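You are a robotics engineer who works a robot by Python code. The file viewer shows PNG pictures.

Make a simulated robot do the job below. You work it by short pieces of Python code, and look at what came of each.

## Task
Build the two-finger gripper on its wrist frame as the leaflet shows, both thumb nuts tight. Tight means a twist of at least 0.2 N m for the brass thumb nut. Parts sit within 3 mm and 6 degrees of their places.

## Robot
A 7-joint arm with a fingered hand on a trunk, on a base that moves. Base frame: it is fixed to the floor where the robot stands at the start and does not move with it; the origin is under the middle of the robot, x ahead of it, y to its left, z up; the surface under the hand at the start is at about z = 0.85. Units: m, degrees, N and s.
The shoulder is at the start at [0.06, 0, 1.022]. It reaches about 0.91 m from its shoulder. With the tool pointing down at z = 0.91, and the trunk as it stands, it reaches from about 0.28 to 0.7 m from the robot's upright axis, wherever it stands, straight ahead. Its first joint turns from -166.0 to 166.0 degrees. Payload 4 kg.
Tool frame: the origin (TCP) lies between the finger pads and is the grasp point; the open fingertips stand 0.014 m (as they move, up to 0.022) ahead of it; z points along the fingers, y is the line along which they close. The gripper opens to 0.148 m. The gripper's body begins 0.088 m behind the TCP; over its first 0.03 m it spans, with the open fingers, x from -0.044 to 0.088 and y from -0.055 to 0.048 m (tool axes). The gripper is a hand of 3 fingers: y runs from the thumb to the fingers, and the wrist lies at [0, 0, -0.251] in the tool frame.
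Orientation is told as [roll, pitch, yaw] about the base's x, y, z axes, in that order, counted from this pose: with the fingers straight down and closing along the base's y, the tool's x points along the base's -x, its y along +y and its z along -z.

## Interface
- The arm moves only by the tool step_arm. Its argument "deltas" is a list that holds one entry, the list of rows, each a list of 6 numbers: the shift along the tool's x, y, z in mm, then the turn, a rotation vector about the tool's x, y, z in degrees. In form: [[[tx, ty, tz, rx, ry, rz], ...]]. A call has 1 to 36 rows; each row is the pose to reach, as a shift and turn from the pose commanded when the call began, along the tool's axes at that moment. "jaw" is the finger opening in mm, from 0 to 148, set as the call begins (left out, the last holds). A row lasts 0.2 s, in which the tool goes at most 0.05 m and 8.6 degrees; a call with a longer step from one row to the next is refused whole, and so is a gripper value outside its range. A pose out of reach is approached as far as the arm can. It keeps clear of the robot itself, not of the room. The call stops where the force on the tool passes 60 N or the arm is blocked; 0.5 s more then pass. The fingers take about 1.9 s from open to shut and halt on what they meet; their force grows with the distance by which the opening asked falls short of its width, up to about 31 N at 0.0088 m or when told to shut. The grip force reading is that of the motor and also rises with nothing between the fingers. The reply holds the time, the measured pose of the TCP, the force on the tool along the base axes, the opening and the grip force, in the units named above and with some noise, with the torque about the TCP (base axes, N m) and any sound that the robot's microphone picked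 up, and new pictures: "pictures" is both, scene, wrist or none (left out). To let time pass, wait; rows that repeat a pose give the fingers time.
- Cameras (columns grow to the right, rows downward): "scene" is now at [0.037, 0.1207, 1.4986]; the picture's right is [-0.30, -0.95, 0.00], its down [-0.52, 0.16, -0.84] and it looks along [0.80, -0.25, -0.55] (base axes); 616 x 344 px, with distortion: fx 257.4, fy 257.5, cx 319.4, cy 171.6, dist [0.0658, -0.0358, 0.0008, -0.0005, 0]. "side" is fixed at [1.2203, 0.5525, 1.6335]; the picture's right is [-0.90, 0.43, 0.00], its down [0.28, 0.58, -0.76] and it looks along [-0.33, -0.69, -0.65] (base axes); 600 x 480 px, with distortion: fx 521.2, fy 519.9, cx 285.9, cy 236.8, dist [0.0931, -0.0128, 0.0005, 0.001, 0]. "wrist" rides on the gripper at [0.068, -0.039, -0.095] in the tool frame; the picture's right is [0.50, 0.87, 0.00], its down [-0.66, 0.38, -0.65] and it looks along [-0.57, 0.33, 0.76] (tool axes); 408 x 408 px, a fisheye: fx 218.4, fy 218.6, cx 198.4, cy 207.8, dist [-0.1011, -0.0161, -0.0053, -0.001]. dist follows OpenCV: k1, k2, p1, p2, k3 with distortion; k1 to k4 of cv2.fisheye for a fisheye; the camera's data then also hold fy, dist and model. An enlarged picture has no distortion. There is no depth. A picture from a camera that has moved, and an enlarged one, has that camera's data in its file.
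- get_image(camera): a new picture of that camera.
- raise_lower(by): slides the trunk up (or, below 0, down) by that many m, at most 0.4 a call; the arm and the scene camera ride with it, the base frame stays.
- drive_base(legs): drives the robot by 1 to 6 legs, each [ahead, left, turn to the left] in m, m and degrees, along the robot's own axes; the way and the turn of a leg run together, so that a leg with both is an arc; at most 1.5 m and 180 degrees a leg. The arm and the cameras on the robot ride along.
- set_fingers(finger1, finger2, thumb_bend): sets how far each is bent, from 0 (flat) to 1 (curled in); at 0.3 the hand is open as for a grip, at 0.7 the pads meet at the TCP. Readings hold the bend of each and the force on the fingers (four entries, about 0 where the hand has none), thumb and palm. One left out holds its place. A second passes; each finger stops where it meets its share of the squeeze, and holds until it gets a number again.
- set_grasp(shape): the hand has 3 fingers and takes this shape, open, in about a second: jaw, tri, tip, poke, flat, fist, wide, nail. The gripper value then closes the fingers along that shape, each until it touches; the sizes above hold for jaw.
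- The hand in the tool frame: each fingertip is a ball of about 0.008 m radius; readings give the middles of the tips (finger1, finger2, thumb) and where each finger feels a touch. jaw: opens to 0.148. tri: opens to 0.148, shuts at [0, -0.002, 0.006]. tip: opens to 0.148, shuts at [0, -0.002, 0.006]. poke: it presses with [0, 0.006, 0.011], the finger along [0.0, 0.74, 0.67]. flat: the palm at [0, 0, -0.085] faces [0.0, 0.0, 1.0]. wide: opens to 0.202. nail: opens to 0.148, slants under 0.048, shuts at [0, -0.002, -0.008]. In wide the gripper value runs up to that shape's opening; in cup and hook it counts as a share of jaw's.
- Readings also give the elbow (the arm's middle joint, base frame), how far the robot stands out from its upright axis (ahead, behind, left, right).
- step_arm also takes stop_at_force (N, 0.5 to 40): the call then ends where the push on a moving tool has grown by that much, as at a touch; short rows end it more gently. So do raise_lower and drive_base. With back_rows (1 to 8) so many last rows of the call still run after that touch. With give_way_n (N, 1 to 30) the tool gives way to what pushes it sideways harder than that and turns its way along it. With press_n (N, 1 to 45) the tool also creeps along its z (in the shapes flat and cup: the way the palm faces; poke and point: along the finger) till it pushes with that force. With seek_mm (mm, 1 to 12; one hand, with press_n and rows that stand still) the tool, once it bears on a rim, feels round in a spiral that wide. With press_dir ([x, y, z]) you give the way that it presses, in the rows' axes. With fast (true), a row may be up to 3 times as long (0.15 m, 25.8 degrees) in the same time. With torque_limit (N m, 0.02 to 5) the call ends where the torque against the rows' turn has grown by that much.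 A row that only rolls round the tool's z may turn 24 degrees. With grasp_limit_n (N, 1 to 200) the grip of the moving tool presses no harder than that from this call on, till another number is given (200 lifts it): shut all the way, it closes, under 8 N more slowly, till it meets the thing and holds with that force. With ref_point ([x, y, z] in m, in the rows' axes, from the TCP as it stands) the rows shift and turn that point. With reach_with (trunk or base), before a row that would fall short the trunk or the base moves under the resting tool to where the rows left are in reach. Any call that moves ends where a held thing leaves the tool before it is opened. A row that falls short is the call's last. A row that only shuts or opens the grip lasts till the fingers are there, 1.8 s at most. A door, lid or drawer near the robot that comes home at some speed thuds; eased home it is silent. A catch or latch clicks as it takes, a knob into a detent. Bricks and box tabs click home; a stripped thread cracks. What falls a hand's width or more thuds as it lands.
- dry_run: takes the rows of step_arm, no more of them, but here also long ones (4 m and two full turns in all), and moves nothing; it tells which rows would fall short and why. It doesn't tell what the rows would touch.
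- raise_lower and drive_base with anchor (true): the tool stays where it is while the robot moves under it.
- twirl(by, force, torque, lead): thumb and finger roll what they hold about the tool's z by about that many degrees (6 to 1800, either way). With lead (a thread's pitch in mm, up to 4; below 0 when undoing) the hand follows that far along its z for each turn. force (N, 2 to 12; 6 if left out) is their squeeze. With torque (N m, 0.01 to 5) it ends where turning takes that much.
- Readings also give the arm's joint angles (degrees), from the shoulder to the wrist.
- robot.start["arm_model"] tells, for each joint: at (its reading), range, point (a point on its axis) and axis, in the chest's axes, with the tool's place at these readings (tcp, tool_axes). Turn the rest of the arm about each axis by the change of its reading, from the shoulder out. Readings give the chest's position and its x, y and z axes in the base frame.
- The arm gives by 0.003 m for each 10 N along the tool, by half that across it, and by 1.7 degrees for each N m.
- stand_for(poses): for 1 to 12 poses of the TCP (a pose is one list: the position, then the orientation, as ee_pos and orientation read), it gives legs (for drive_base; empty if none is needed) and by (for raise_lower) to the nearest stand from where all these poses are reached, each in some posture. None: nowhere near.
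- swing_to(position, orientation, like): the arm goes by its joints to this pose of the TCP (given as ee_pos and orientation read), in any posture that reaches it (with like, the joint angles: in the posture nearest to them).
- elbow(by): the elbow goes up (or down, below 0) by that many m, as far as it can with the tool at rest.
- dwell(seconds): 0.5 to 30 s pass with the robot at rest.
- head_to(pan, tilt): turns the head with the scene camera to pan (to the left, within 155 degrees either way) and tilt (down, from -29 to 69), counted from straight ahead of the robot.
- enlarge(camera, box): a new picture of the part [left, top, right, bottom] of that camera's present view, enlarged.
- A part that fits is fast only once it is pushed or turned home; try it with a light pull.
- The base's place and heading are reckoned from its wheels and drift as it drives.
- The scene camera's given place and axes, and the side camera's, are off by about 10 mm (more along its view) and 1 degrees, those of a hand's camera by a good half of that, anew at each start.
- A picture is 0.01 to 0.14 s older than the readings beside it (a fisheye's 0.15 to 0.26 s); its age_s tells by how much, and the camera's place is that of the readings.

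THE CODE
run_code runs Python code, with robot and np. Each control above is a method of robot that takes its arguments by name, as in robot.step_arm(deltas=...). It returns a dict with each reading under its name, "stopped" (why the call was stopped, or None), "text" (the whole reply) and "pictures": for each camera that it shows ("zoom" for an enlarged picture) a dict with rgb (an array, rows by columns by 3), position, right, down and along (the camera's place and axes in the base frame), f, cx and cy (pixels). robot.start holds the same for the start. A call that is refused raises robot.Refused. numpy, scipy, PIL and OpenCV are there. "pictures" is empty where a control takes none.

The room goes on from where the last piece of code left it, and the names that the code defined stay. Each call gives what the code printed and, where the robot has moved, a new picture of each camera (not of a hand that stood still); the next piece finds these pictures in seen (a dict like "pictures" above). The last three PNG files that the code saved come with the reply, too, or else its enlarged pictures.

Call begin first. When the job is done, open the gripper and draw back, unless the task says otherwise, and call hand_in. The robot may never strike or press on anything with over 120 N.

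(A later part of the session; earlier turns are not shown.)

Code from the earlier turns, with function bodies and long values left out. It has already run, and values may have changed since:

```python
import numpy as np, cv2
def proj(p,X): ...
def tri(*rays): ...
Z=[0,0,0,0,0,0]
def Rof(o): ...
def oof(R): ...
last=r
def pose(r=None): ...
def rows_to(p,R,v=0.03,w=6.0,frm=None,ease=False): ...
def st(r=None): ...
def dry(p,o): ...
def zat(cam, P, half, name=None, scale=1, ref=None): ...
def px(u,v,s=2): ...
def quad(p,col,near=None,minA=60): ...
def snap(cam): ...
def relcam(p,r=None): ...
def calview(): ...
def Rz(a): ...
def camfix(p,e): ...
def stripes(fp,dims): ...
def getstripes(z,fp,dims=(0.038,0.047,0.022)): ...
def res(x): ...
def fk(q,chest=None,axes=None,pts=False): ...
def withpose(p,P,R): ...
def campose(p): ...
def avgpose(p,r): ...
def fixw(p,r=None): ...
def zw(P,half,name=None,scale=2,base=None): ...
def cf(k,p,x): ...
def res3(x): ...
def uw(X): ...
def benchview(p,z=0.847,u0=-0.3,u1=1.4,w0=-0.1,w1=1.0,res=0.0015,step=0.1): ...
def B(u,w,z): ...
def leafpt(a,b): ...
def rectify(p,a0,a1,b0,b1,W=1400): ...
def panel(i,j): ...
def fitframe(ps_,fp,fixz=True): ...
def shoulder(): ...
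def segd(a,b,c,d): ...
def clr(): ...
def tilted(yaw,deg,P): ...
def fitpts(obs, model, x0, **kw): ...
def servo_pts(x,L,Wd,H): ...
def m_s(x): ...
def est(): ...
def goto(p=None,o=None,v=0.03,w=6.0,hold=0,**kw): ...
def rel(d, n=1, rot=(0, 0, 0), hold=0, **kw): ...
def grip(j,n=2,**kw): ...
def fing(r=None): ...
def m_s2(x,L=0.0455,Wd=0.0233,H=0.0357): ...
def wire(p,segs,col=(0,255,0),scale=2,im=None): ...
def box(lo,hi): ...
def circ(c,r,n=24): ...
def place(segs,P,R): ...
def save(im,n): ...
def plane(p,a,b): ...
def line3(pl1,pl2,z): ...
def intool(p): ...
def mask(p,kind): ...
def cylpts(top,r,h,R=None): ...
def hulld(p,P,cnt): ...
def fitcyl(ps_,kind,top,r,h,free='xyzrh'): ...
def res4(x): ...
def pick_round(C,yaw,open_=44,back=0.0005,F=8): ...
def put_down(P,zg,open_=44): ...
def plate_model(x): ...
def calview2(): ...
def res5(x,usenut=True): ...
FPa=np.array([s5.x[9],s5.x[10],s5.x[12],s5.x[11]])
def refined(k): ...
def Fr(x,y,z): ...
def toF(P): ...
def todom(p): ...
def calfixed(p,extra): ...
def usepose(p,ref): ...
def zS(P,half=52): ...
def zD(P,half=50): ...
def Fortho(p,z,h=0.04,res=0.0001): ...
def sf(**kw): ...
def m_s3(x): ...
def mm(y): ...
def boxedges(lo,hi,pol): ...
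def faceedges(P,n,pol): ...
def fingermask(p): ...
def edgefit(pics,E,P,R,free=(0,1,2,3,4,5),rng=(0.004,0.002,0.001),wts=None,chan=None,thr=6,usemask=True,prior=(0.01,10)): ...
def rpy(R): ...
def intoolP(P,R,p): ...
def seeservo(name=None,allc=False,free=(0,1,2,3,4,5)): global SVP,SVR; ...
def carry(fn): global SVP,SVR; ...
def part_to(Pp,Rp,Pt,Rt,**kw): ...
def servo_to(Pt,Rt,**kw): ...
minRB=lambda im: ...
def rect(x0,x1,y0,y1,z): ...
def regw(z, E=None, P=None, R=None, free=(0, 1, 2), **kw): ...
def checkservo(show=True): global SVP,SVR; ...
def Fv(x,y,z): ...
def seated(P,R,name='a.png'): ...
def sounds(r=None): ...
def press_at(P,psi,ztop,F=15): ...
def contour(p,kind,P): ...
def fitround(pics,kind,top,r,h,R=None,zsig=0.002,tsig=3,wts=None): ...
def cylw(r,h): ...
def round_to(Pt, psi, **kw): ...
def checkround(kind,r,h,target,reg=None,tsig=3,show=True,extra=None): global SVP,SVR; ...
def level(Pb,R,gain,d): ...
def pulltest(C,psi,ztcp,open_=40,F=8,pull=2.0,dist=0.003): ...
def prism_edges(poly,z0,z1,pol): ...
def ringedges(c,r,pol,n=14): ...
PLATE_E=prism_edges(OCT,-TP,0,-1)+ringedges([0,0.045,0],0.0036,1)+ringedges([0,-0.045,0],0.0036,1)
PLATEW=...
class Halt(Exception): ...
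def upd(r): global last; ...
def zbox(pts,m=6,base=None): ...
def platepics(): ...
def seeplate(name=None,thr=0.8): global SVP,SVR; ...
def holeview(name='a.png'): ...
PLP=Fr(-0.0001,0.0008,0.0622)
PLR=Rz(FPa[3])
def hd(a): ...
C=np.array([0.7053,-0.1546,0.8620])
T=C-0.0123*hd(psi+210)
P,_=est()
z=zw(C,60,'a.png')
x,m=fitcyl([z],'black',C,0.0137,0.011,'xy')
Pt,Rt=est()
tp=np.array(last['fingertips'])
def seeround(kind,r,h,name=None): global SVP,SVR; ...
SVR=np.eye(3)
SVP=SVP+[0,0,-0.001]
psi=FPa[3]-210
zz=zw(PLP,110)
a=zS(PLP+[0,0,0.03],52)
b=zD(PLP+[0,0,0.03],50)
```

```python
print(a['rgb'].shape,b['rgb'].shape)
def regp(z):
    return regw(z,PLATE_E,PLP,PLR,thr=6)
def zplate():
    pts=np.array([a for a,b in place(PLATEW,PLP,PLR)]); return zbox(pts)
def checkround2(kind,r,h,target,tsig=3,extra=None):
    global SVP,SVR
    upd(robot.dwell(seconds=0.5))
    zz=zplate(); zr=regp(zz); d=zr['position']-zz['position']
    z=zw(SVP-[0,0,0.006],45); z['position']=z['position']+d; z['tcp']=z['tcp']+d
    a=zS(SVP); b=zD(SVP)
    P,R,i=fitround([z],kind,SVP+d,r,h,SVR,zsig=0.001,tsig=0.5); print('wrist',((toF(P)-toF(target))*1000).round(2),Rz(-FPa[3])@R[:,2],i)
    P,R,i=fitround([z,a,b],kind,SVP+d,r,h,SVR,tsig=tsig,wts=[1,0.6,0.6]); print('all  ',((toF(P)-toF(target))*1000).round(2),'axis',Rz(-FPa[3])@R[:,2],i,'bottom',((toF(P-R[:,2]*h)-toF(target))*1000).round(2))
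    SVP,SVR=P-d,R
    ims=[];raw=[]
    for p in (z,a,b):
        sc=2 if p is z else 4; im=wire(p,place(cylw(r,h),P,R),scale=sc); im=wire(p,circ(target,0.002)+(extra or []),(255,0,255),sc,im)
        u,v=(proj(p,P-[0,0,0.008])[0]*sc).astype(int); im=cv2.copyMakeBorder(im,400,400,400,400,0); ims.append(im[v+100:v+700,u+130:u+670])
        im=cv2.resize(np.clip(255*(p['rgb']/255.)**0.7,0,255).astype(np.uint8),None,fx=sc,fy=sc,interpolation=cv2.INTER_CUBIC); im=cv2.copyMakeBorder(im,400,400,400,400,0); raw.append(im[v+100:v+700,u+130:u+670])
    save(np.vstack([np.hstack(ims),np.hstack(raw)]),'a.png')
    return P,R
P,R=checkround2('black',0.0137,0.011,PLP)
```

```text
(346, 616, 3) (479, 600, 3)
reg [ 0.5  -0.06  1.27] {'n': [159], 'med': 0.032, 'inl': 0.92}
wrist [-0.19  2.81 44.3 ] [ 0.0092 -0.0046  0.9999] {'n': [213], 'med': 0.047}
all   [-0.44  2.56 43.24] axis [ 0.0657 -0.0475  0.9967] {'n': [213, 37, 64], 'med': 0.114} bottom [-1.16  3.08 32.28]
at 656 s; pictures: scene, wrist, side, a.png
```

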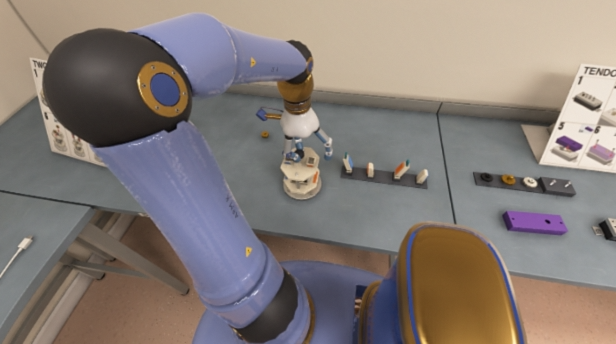

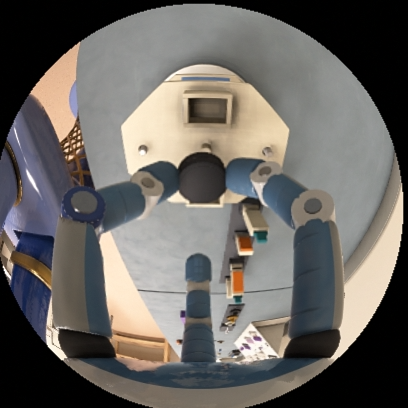

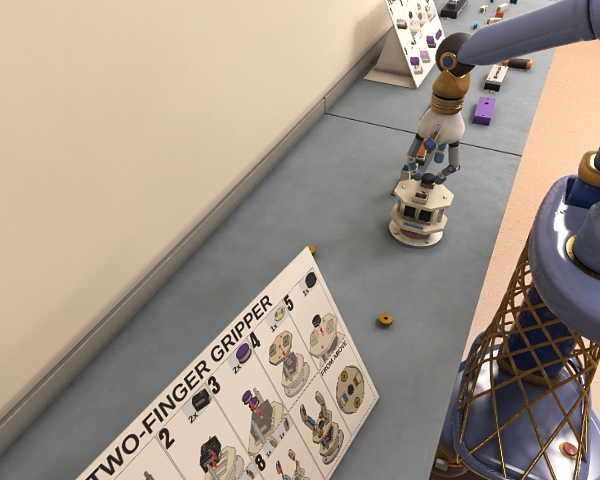

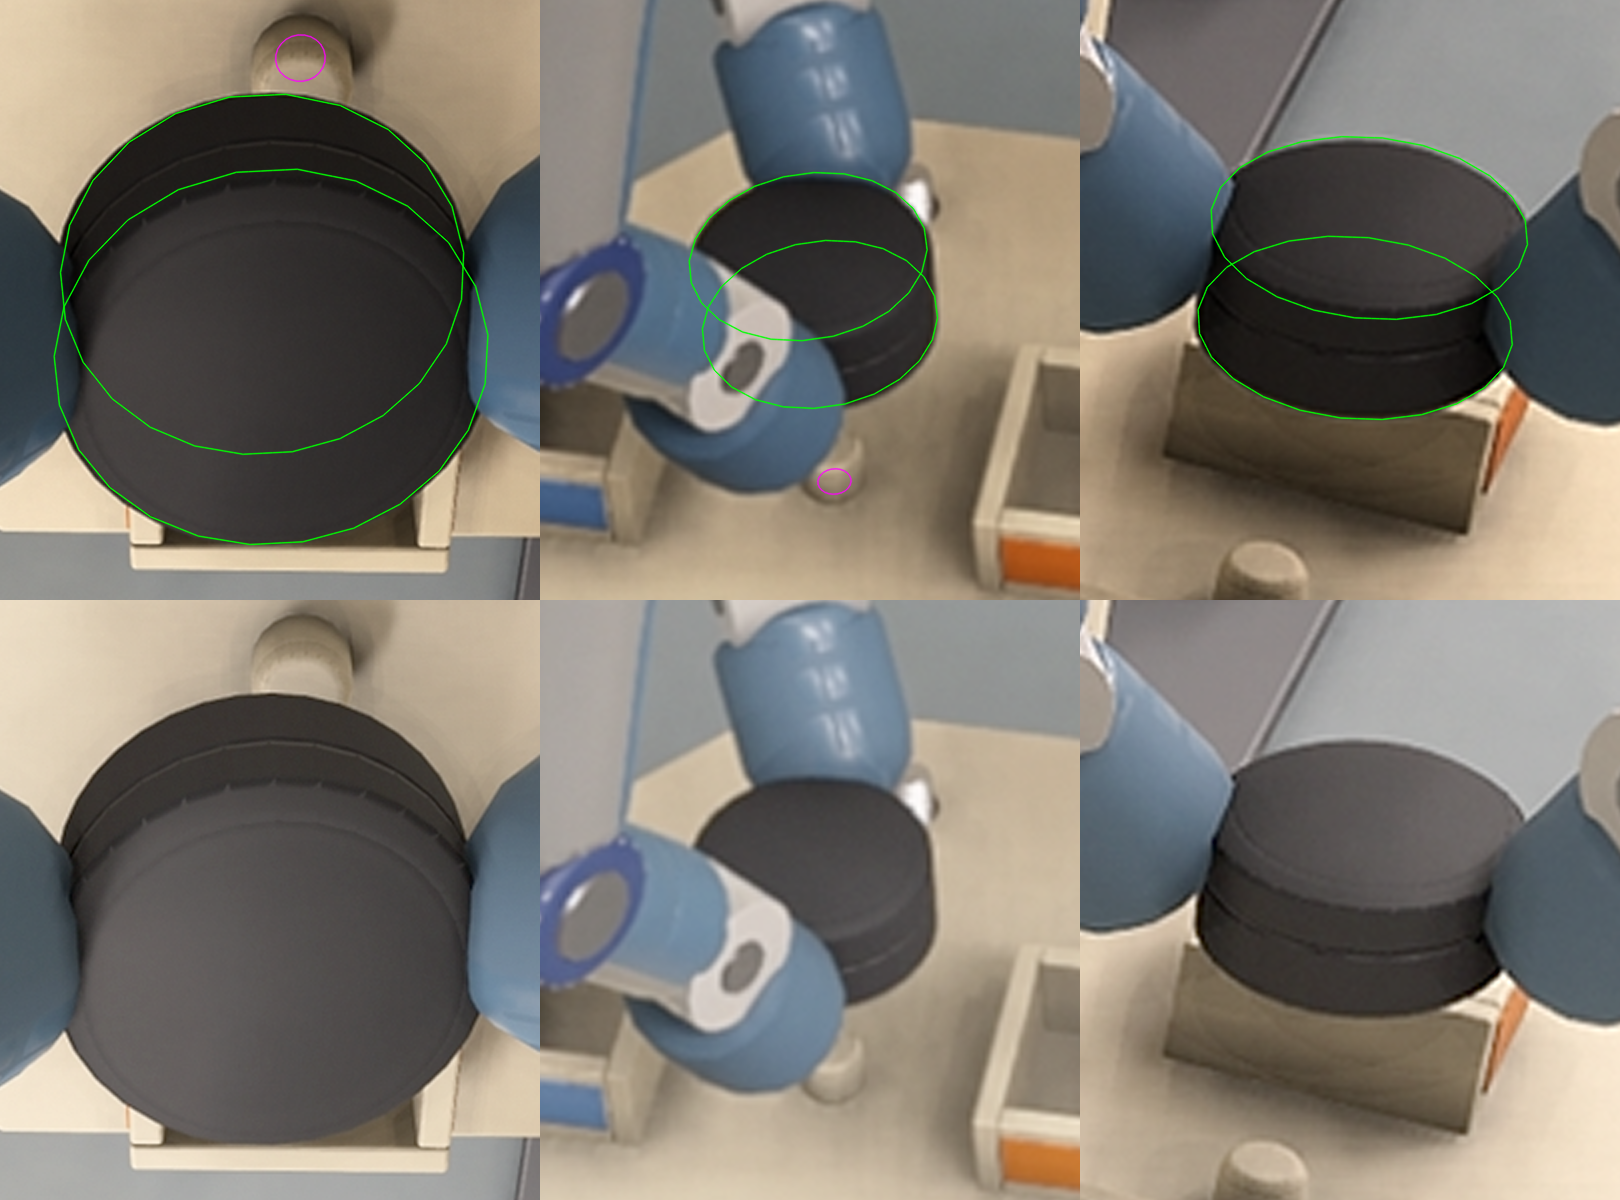

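```python
zz=zplate(); zr=regp(zz); d=zr['position']-zz['position']
z=zw(SVP-[0,0,0.006],45); z['position']=z['position']+d
a=zS(SVP); b=zD(SVP)
for r in (0.0133,0.0135,0.0137):
  for h in (0.011,0.0115,0.012,0.0125):
    P,R,i=fitround([z,a,b],'black',SVP+d,r,h,np.eye(3),tsig=3,wts=[1,0.6,0.6]); print(r,h,((toF(P)-toF(PLP))*1000).round(2),'axis',Rz(-FPa[3])@R[:,2],i,'bottom',((toF(P-R[:,2]*h)-toF(PLP))*1000).round(2))
```

```text
reg [ 0.5  -0.06  1.27] {'n': [159], 'med': 0.032, 'inl': 0.92}
0.0133 0.011 [-0.28  2.47 42.9 ] axis [ 0.0521 -0.0126  0.9986] {'n': [211, 38, 73], 'med': 0.254} bottom [-0.85  2.61 31.92]
0.0133 0.0115 [-0.58  2.46 43.07] axis [ 0.0243 -0.0171  0.9996] {'n': [211, 38, 73], 'med': 0.182} bottom [-0.86  2.66 31.58]
0.0133 0.012 [-0.57  2.74 43.69] axis [ 0.0436 -0.0725  0.9964] {'n': [211, 38, 73], 'med': 0.172} bottom [-1.1   3.61 31.73]
0.0133 0.0125 [-0.41  2.62 44.33] axis [ 0.0292 -0.0329  0.999 ] {'n': [211, 38, 73], 'med': 0.165} bottom [-0.78  3.03 31.84]
0.0135 0.011 [ 0.04  2.76 43.56] axis [ 0.1059 -0.0633  0.9924] {'n': [211, 38, 73], 'med': 0.171} bottom [-1.13  3.46 32.64]
0.0135 0.0115 [-0.36  2.67 43.61] axis [ 0.0622 -0.0553  0.9965] {'n': [211, 38, 73], 'med': 0.154} bottom [-1.08  3.31 32.15]
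0.0135 0.012 [-0.59  2.59 43.87] axis [ 0.0286 -0.0332  0.999 ] {'n': [211, 38, 73], 'med': 0.12} bottom [-0.94  2.99 31.89]
0.0135 0.0125 [-0.94  2.42 44.02] axis [-0.0115 -0.0493  0.9987] {'n': [211, 38, 73], 'med': 0.09} bottom [-0.8   3.04 31.54]
0.0137 0.011 [-0.31  2.6  43.46] axis [ 0.0696 -0.036   0.9969] {'n': [211, 38, 73], 'med': 0.121} bottom [-1.07  2.99 32.5 ]
0.0137 0.0115 [-0.7   2.54 43.52] axis [ 0.0294 -0.0386  0.9988] {'n': [211, 38, 73], 'med': 0.085} bottom [-1.03  2.98 32.03]
0.0137 0.012 [-1.16  2.25 43.54] axis [-0.0166 -0.0768  0.9969] {'n': [211, 38, 73], 'med': 0.09} bottom [-0.96  3.17 31.58]
0.0137 0.0125 [-1.68  2.3  43.38] axis [-0.0489 -0.0652  0.9967] {'n': [211, 38, 73], 'med': 0.081} bottom [-1.07  3.12 30.93]
at 656 s; pictures: 1219_zoom.png, 1220_zoom.png, 1221_zoom.png
```

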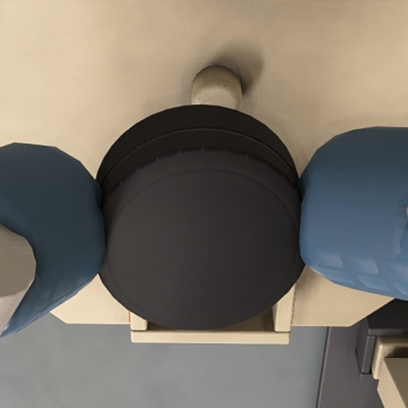

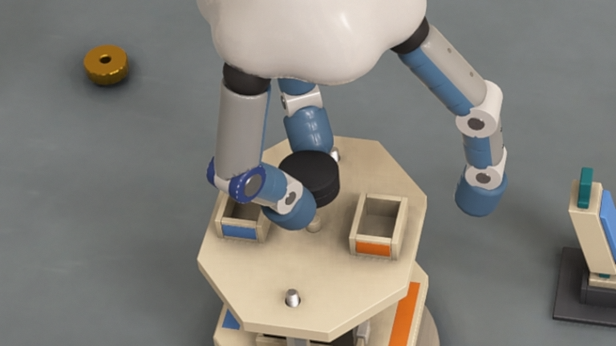

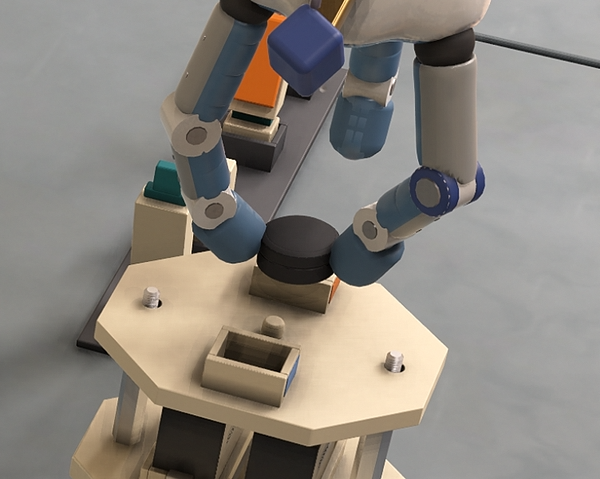

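```python
P,R,i=fitround([z,a,b],'black',SVP+d,0.0137,0.0117,np.eye(3),tsig=2,wts=[1,0.6,0.6]); SVP,SVR=P-d,R
carry(lambda:rel(Fv(0.001,-0.003,-0.0215),8,stop_at_force=2)); st()
P,R=checkround2('black',0.0137,0.0117,PLP,tsig=2)
```

```text
t 658.4 pos [0.5322, -0.1755, 0.9852] ori [-0.1, -0.5, -172.2] F [-0.8, -0.2, -0.3] M [-0.02, -0.02, -0.03] w 0.0237 gf 6.5 q [30.0, 19.4, -67.0, 116.1, 20.6, 58.0, 13.5]
reg [0.3  0.67 1.11] {'n': [150], 'med': 0.022, 'inl': 0.99}
wrist [ 6.25 -1.68 30.02] [ 0.012  -0.0558  0.9984] {'n': [176], 'med': 0.485}
all   [-0.09  0.04 22.14] axis [ 0.0306 -0.103   0.9942] {'n': [176, 33, 57], 'med': 0.271} bottom [-0.45  1.24 10.5 ]
at 659 s; pictures: scene, wrist, side, a.png
```

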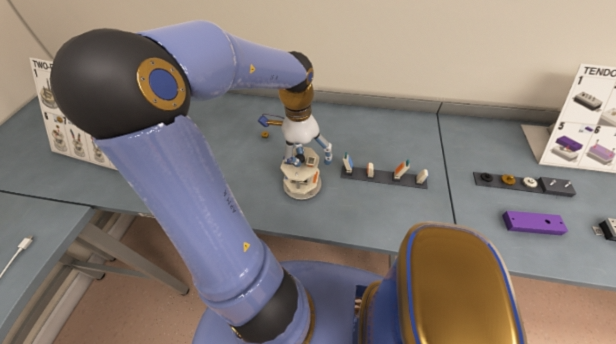

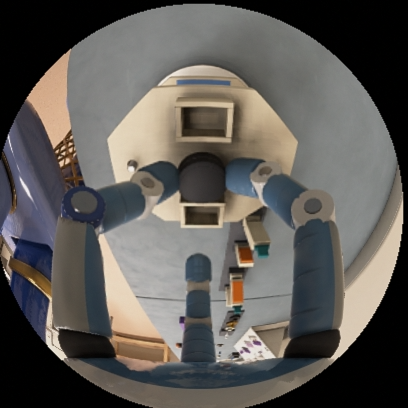

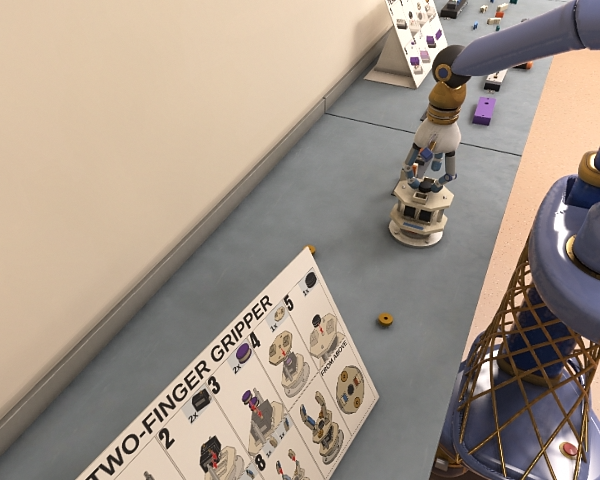

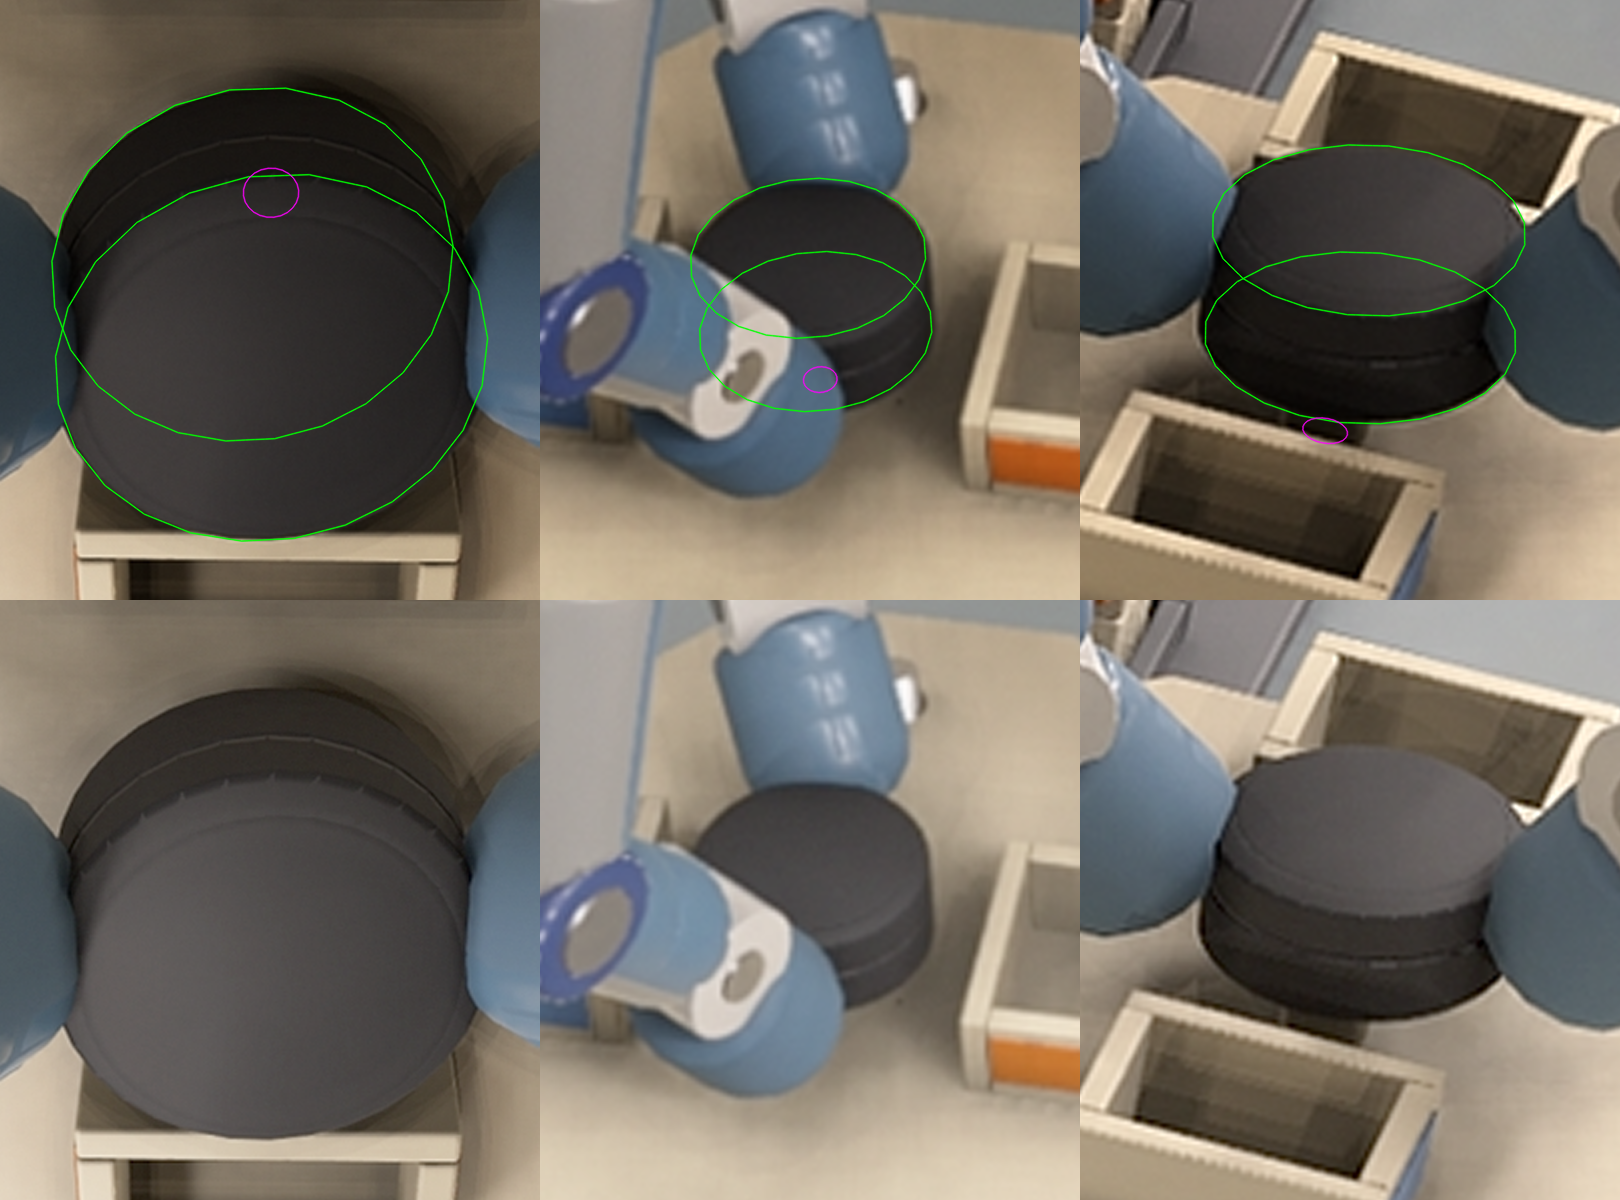

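```python
def campl(z):
    # full pose of the plate in the camera frame
    P,R,i=edgefit([z],PLATE_E,PLP,PLR,rng=(0.0025,0.001,0.0006),prior=(0.003,1.0)); return P,R,i
# earlier view
Rt0=zr['R']; capT=Rt0.T@(PLP+Fv(-0.001,0.003,0.032)-zr['tcp'])
def whereis(ptT):
    zz=zplate(); q=regp(zz); p=q['tcp']+q['R']@ptT; print('at',((toF(p)-toF(PLP))*1000).round(2)); return toF(p)-toF(PLP)
e=whereis(capT); e=whereis(capT)
```

```text
reg [0.3  0.67 1.11] {'n': [151], 'med': 0.022, 'inl': 0.99}
at [-0.47  0.69 10.44]
reg [0.3  0.67 1.11] {'n': [151], 'med': 0.022, 'inl': 0.99}
at [-0.47  0.69 10.43]
at 659 s; pictures: 1234_zoom.png, 1236_zoom.png
```

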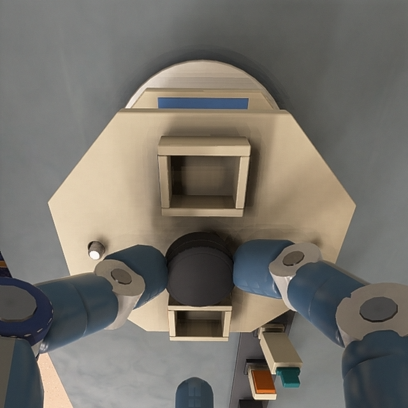

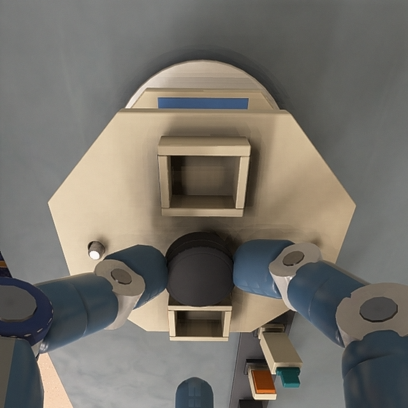

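```python
rel(Fv(0.0005,-0.0007,-0.0025),4,stop_at_force=1.5); upd(robot.dwell(seconds=0.5)); st(); e=whereis(capT)
rel(Fv(-e[0]*0.7,-e[1]*0.7,-0.004),8,stop_at_force=1.5); upd(robot.dwell(seconds=0.5)); st(); e=whereis(capT); fing()
b=zD(PLP+[0,0,0.01]); z=zw(PLP+[0,0,0.01],50)
save(np.hstack([cv2.resize(b['rgb'],(1000,800)),cv2.resize(z['rgb'],(800,800))]),'a.png')
```

```text
t 660.5 pos [0.5328, -0.1757, 0.9856] ori [0.0, -0.5, -172.2] F [0.0, -0.3, -0.2] M [0.02, -0.01, 0.01] w 0.0237 gf 6.0 q [30.4, 19.8, -66.6, 116.0, 21.0, 57.8, 13.3]
reg [-0.26  0.33 -0.34] {'n': [150], 'med': 0.024, 'inl': 0.98}
at [ 0.45 -0.53  8.69]
t 662.9 pos [0.5324, -0.1758, 0.9814] ori [0.0, -0.5, -172.2] F [-0.6, -0.3, 0.7] M [-0.03, 0.03, 0.03] w 0.0234 gf 6.3 q [31.0, 20.3, -66.1, 116.3, 21.6, 57.2, 12.8]
reg [ 0.22 -0.07 -0.58] {'n': [149], 'med': 0.022, 'inl': 0.97}
at [ 0.02 -0.54  4.31]
w 0.0234 gf 6.3 ff [5.9, 0.1, 0.0, 0.1, 6.3, 0.1] tips [[20.4, 12.3, 6.7], [-56.8, 32.9, 6.7], [0.0, -21.3, 4.9]] bend [0.61, 0.39, 0.62] ['mean force: [-0.12, 0.34, -0.08]', 'touch: [[0.0183, 0.007, 0.0065], -, [0.0032, -0.0151, 0.0065]]']
at 663 s; pictures: scene, wrist, side, a.png
```

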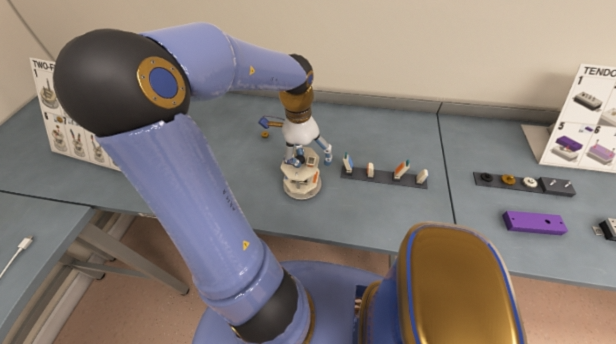

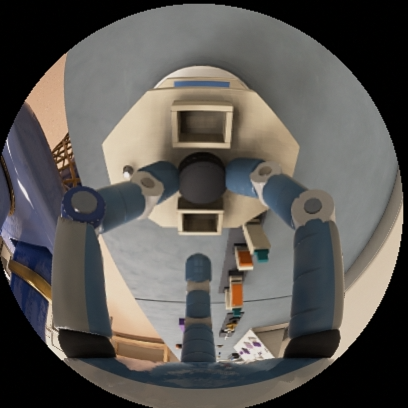

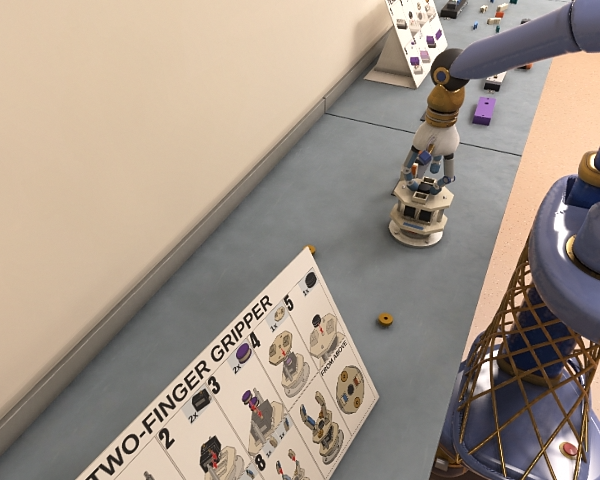

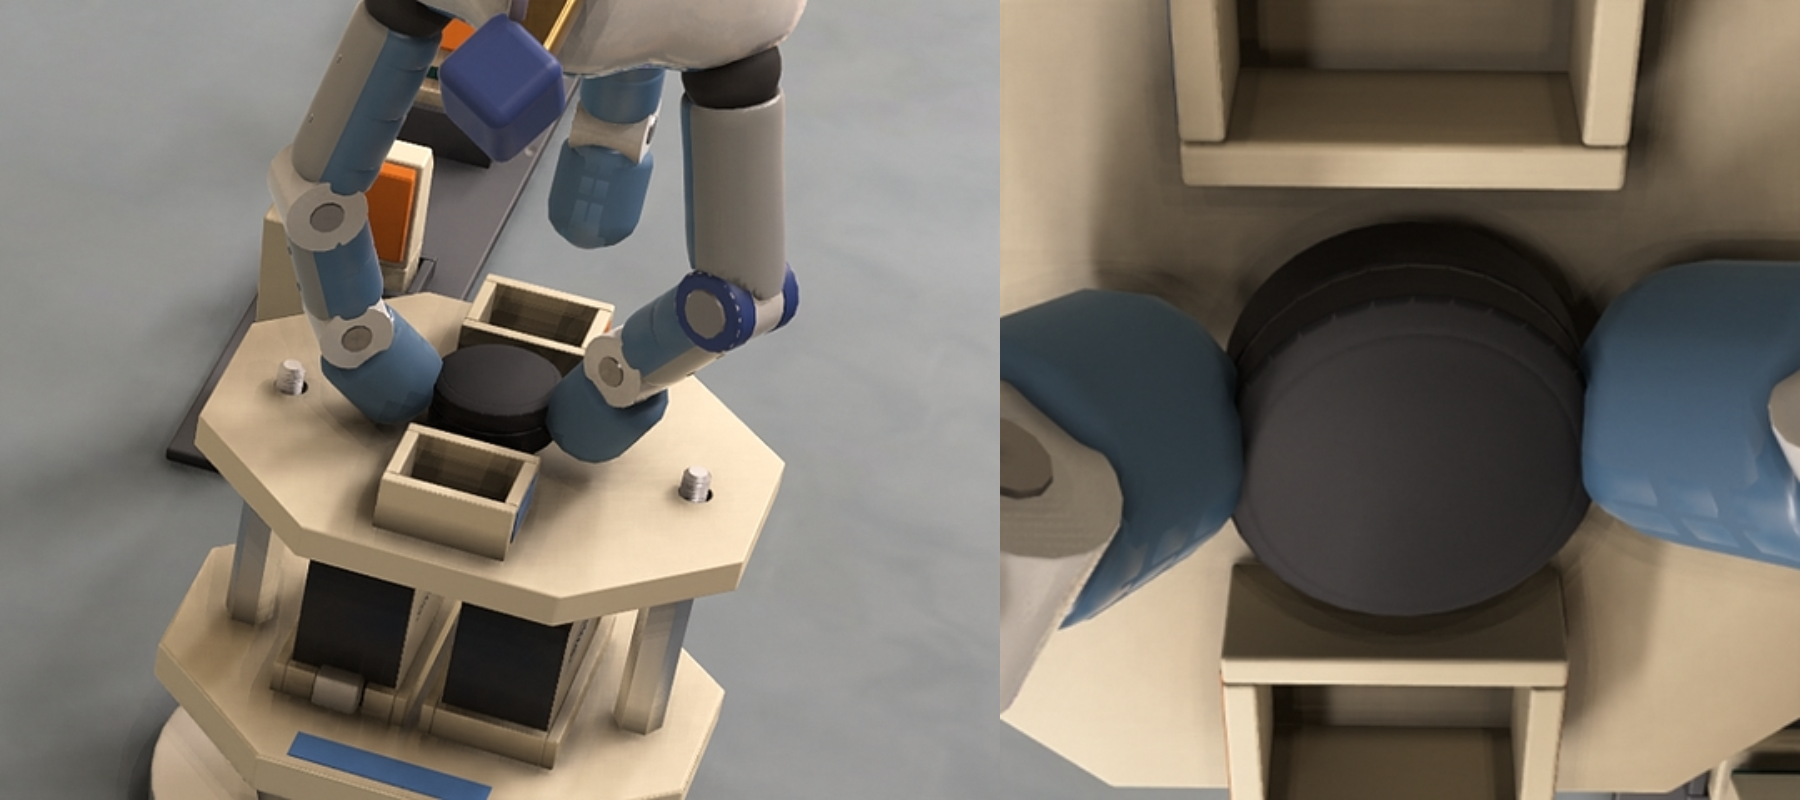

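```python
rel(Fv(0,0.0003,-0.007),14,stop_at_force=3); upd(robot.dwell(seconds=0.5)); st(); e=whereis(capT); fing()
b=zD(PLP+[0,0,0.01]); z=zw(PLP+[0,0,0.01],50)
save(np.hstack([cv2.resize(b['rgb'],(1000,800)),cv2.resize(z['rgb'],(800,800))]),'a.png')
```

```text
STOPPED: stopped in row 8: the force on the tool changed by as much as was aske
t 665.6 pos [0.5333, -0.1764, 0.9778] ori [0.0, -0.5, -172.2] F [0.5, -0.8, 1.1] M [-0.01, 0.01, -0.01] w 0.024 gf 6.5 q [31.3, 20.5, -65.8, 116.7, 21.9, 56.7, 12.5]
reg [0.09 0.51 0.04] {'n': [147], 'med': 0.024, 'inl': 0.98}
at [-0.04 -0.51  1.08]
w 0.024 gf 6.5 ff [6.9, 0.0, 0.1, 0.0, 5.2, 0.0] tips [[18.5, 11.8, 7.3], [-56.8, 32.9, 6.7], [0.6, -22.2, 6.6]] bend [0.62, 0.39, 0.63] ['mean force: [0.72, -1.13, 0.4]', 'touch: [[0.016, 0.0073, 0.0076], -, [0.0028, -0.0178, 0.0058]]']
at 666 s; pictures: scene, wrist, side, a.png
```

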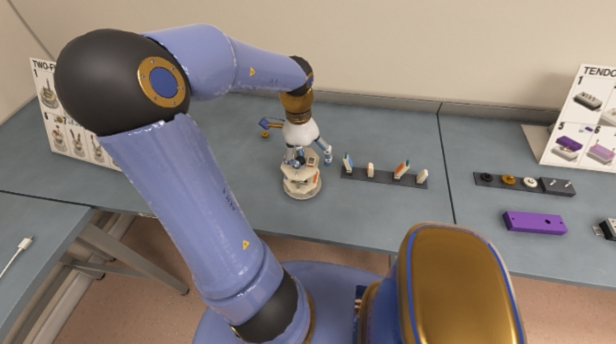

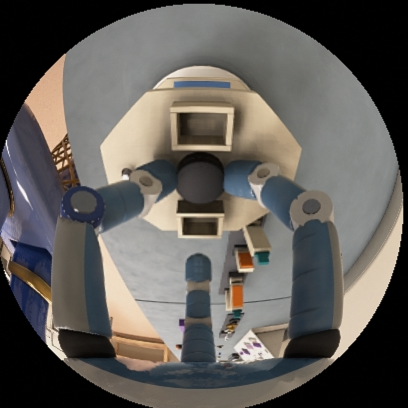

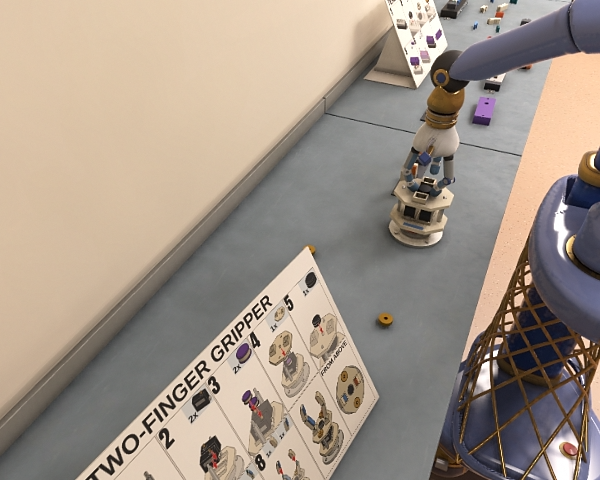

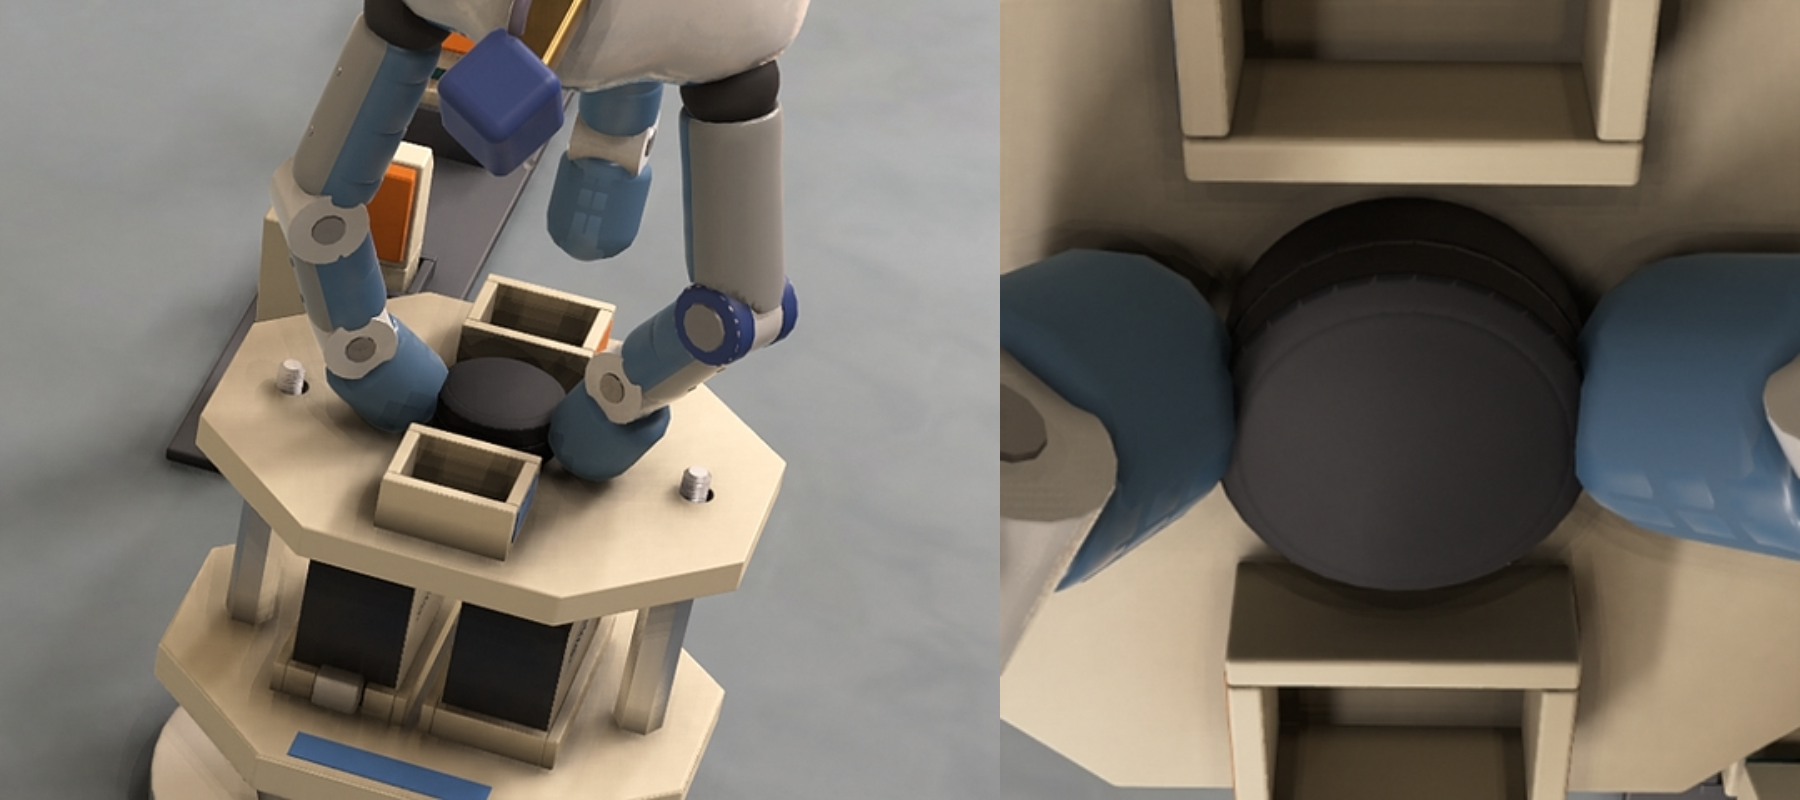

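```python
print(sounds())
upd(robot.step_arm(deltas=[[Z]*8],press_n=4)); st(); e=whereis(capT); fing()
rel([0,0,0.001],1)
sf(finger1=0.58,thumb_bend=0.58); fing()
rel([0,0,0.04],6); upd(robot.dwell(seconds=0.5))
SVP=PLP+[0,0,0.012]; SVR=np.eye(3)
P,R=checkround2('black',0.0137,0.0117,PLP,tsig=2)
```

```text
['mean force: [0.72, -1.13, 0.4]', 'touch: [[0.016, 0.0073, 0.0076], -, [0.0028, -0.0178, 0.0058]]']
t 667.3 pos [0.5325, -0.1756, 0.9778] ori [0.2, -0.4, -172.3] F [-0.5, 0.7, 3.8] M [-0.02, -0.04, 0.01] w 0.0237 gf 9.1 q [31.4, 20.5, -65.7, 116.8, 22.1, 56.5, 12.4]
reg [ 0.26  0.29 -0.26] {'n': [149], 'med': 0.029, 'inl': 0.97}
at [ 0.3  -0.24  0.58]
w 0.0237 gf 9.1 ff [10.9, 0.0, 0.1, 0.0, 7.8, 0.1] tips [[18.5, 11.8, 7.3], [-56.8, 32.9, 6.7], [-0.6, -20.5, 6.0]] bend [0.62, 0.39, 0.63] ['mean force: [0.72, -0.51, 3.33]', 'touch: [[0.0168, 0.0086, 0.009], -, [0.0031, -0.0159, 0.0056]]']
w 0.0403 gf 0.1 ff [0.0, 0.0, 0.1, 0.0, 0.0, 0.0] tips [[27.7, 15.4, 5.5], [-56.8, 32.9, 6.7], [-0.1, -31.6, 6.6]] bend [0.57, 0.39, 0.57] ['mean force: [0.22, 0.04, 0.43]']
reg [-0.86 -0.32  0.62] {'n': [153], 'med': 0.028, 'inl': 0.96}
wrist [ 4.23 -0.48 21.47] [ 0.0003 -0.0011  1.    ] {'n': [165], 'med': 0.233}
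all   [ 0.57  0.27 12.81] axis [0.0101 0.0001 0.9999] {'n': [165, 61, 86], 'med': 0.24} bottom [0.45 0.27 1.11]
at 671 s; pictures: scene, wrist, side, a.png
```

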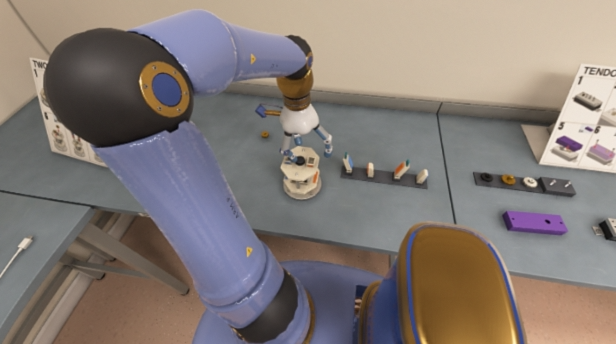

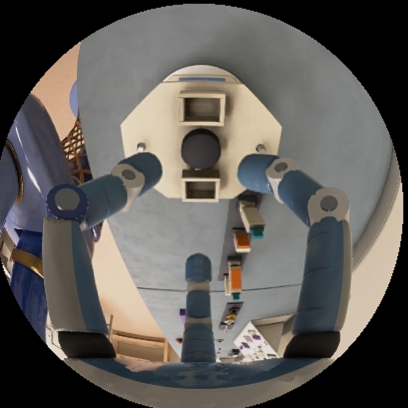

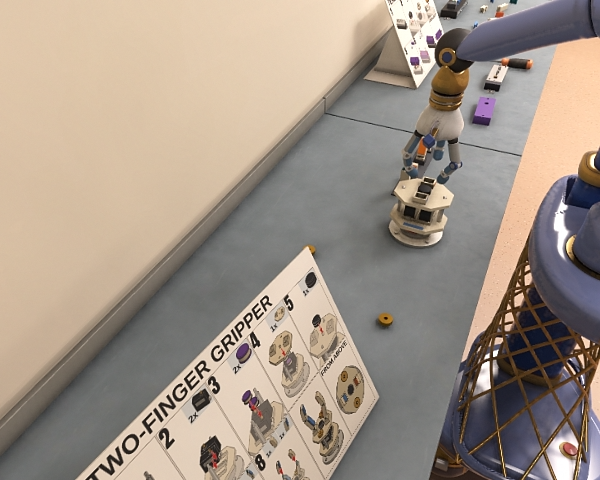

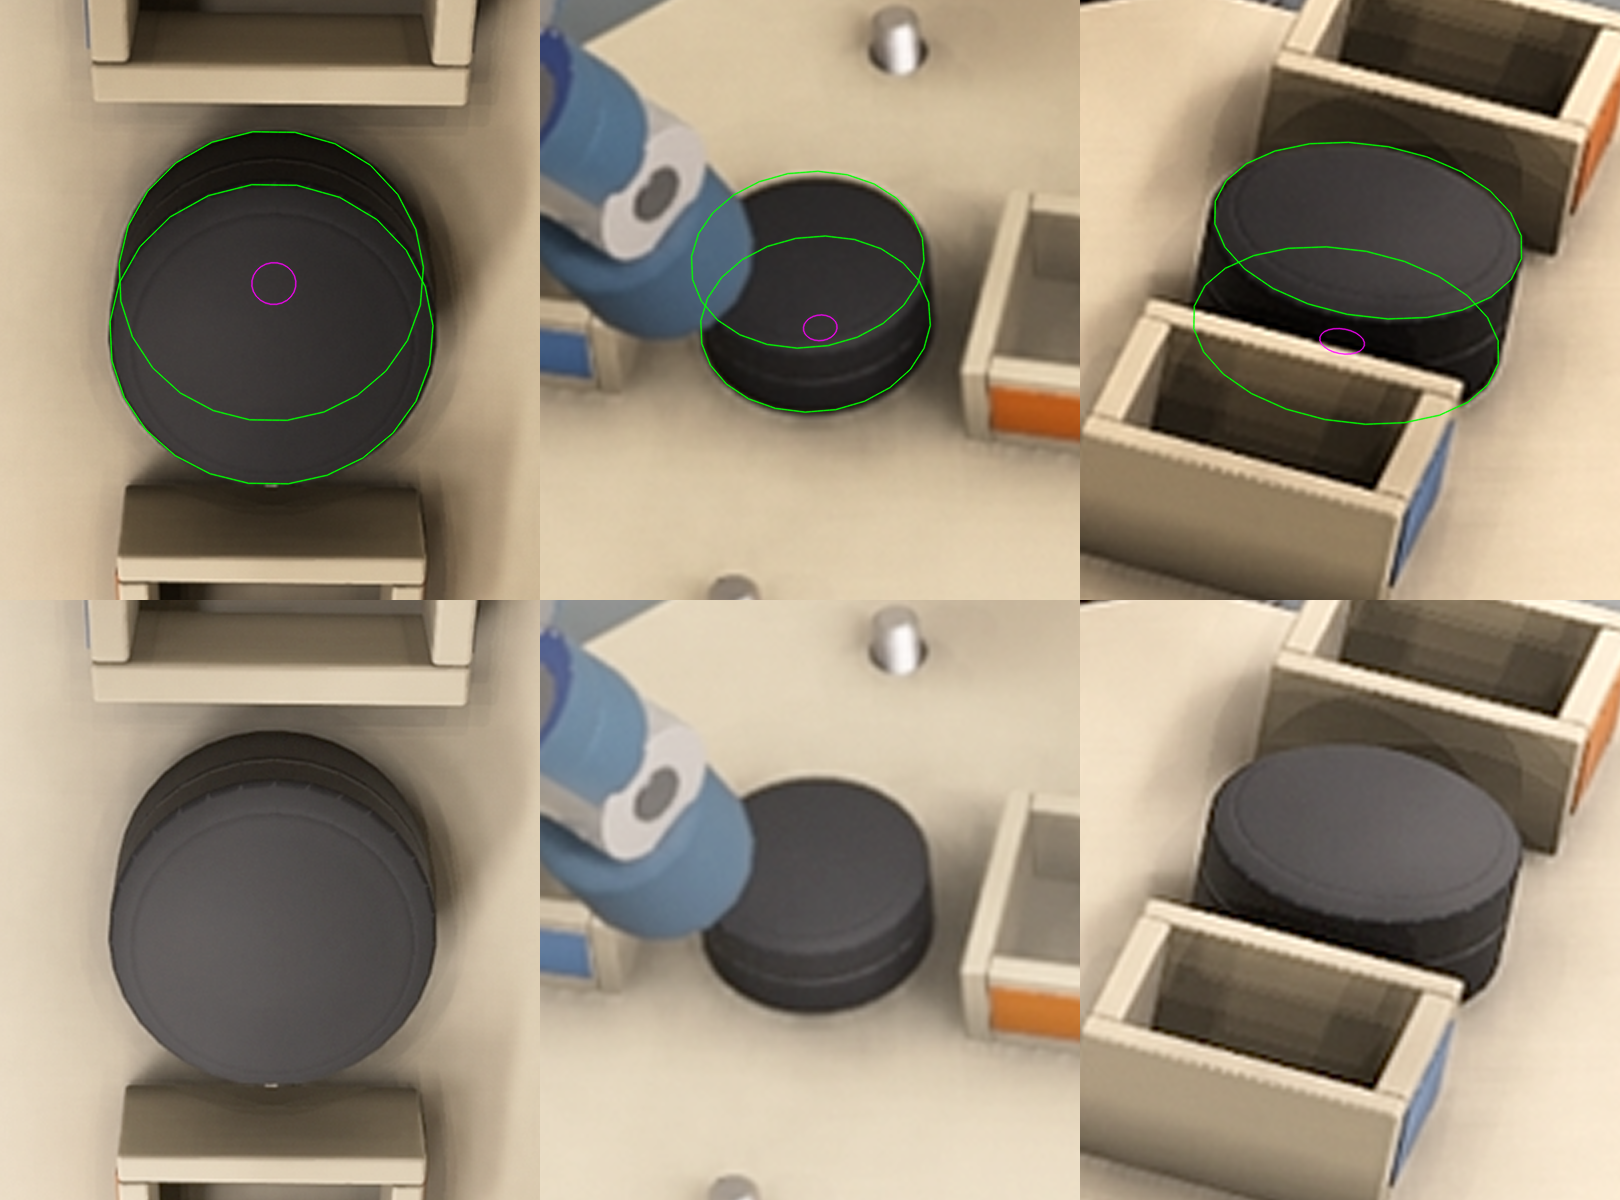

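```python
psi=FPa[3]-180
goto([PLP[0],PLP[1],1.02],[0,0,psi],v=0.02); grip(7,8); fing()
press_at(PLP,psi,PLP[2]+0.012,F=15); upd(robot.dwell(seconds=0.5))
SVP=PLP+[0,0,0.012]; SVR=np.eye(3)
grip(70,6)
P,R=checkround2('black',0.014,0.0117,PLP,tsig=1)
```

```text
w 0.0067 gf 0.1 ff [0.0, 0.0, 0.1, 0.1, 0.0, 0.0] tips [[10.2, 5.4, 5.9], [-9.8, 5.9, 5.8], [0.2, -10.9, 6.2]] bend [0.68, 0.68, 0.68] ['mean force: [0.02, -0.09, -0.05]']
STOPPED: stopped in row 4: the force on the tool changed by as much as was aske
>>> heard: snap at 679.5
touch z 0.07524811736731696 ['touch: [[0.0087, 0.0029, 0.0149], [-0.007, 0.0062, 0.0152], -]', 'heard: snap', "stopped in row 4: the force on the tool changed by as much as was asked; the commanded pose now lies on the row's line, as far along as the tool got"]
pressed 0.0004696532295195288 [-0.4, 0.6, 14.5] ['mean force: [-0.36, -0.75, 14.41]', 'touch: [[0.0092, 0.0032, 0.0145], [-0.009, 0.0038, 0.0153], -]']
w 0.0071 gf 0.1 ff [8.2, 5.9, 0.1, 0.0, 0.0, 0.0] tips [[8.8, 6.3, 6.2], [-9.9, 6.1, 5.6], [0.5, -11.9, 6.2]] bend [0.69, 0.68, 0.68] ['mean force: [-0.36, -0.75, 14.41]', 'touch: [[0.0092, 0.0032, 0.0145], [-0.009, 0.0038, 0.0153], -]']
reg [-0.49  0.79  0.25] {'n': [139], 'med': 0.033, 'inl': 0.94}
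wrist [ 3.4   2.74 18.34] [0.1535 0.1979 0.9681] {'n': [147], 'med': 0.224}
all   [ 0.21  0.08 12.66] axis [0.026  0.0252 0.9993] {'n': [147, 60, 104], 'med': 0.267} bottom [-0.1  -0.22  0.96]
at 687 s; pictures: scene, wrist, side, a.png
```

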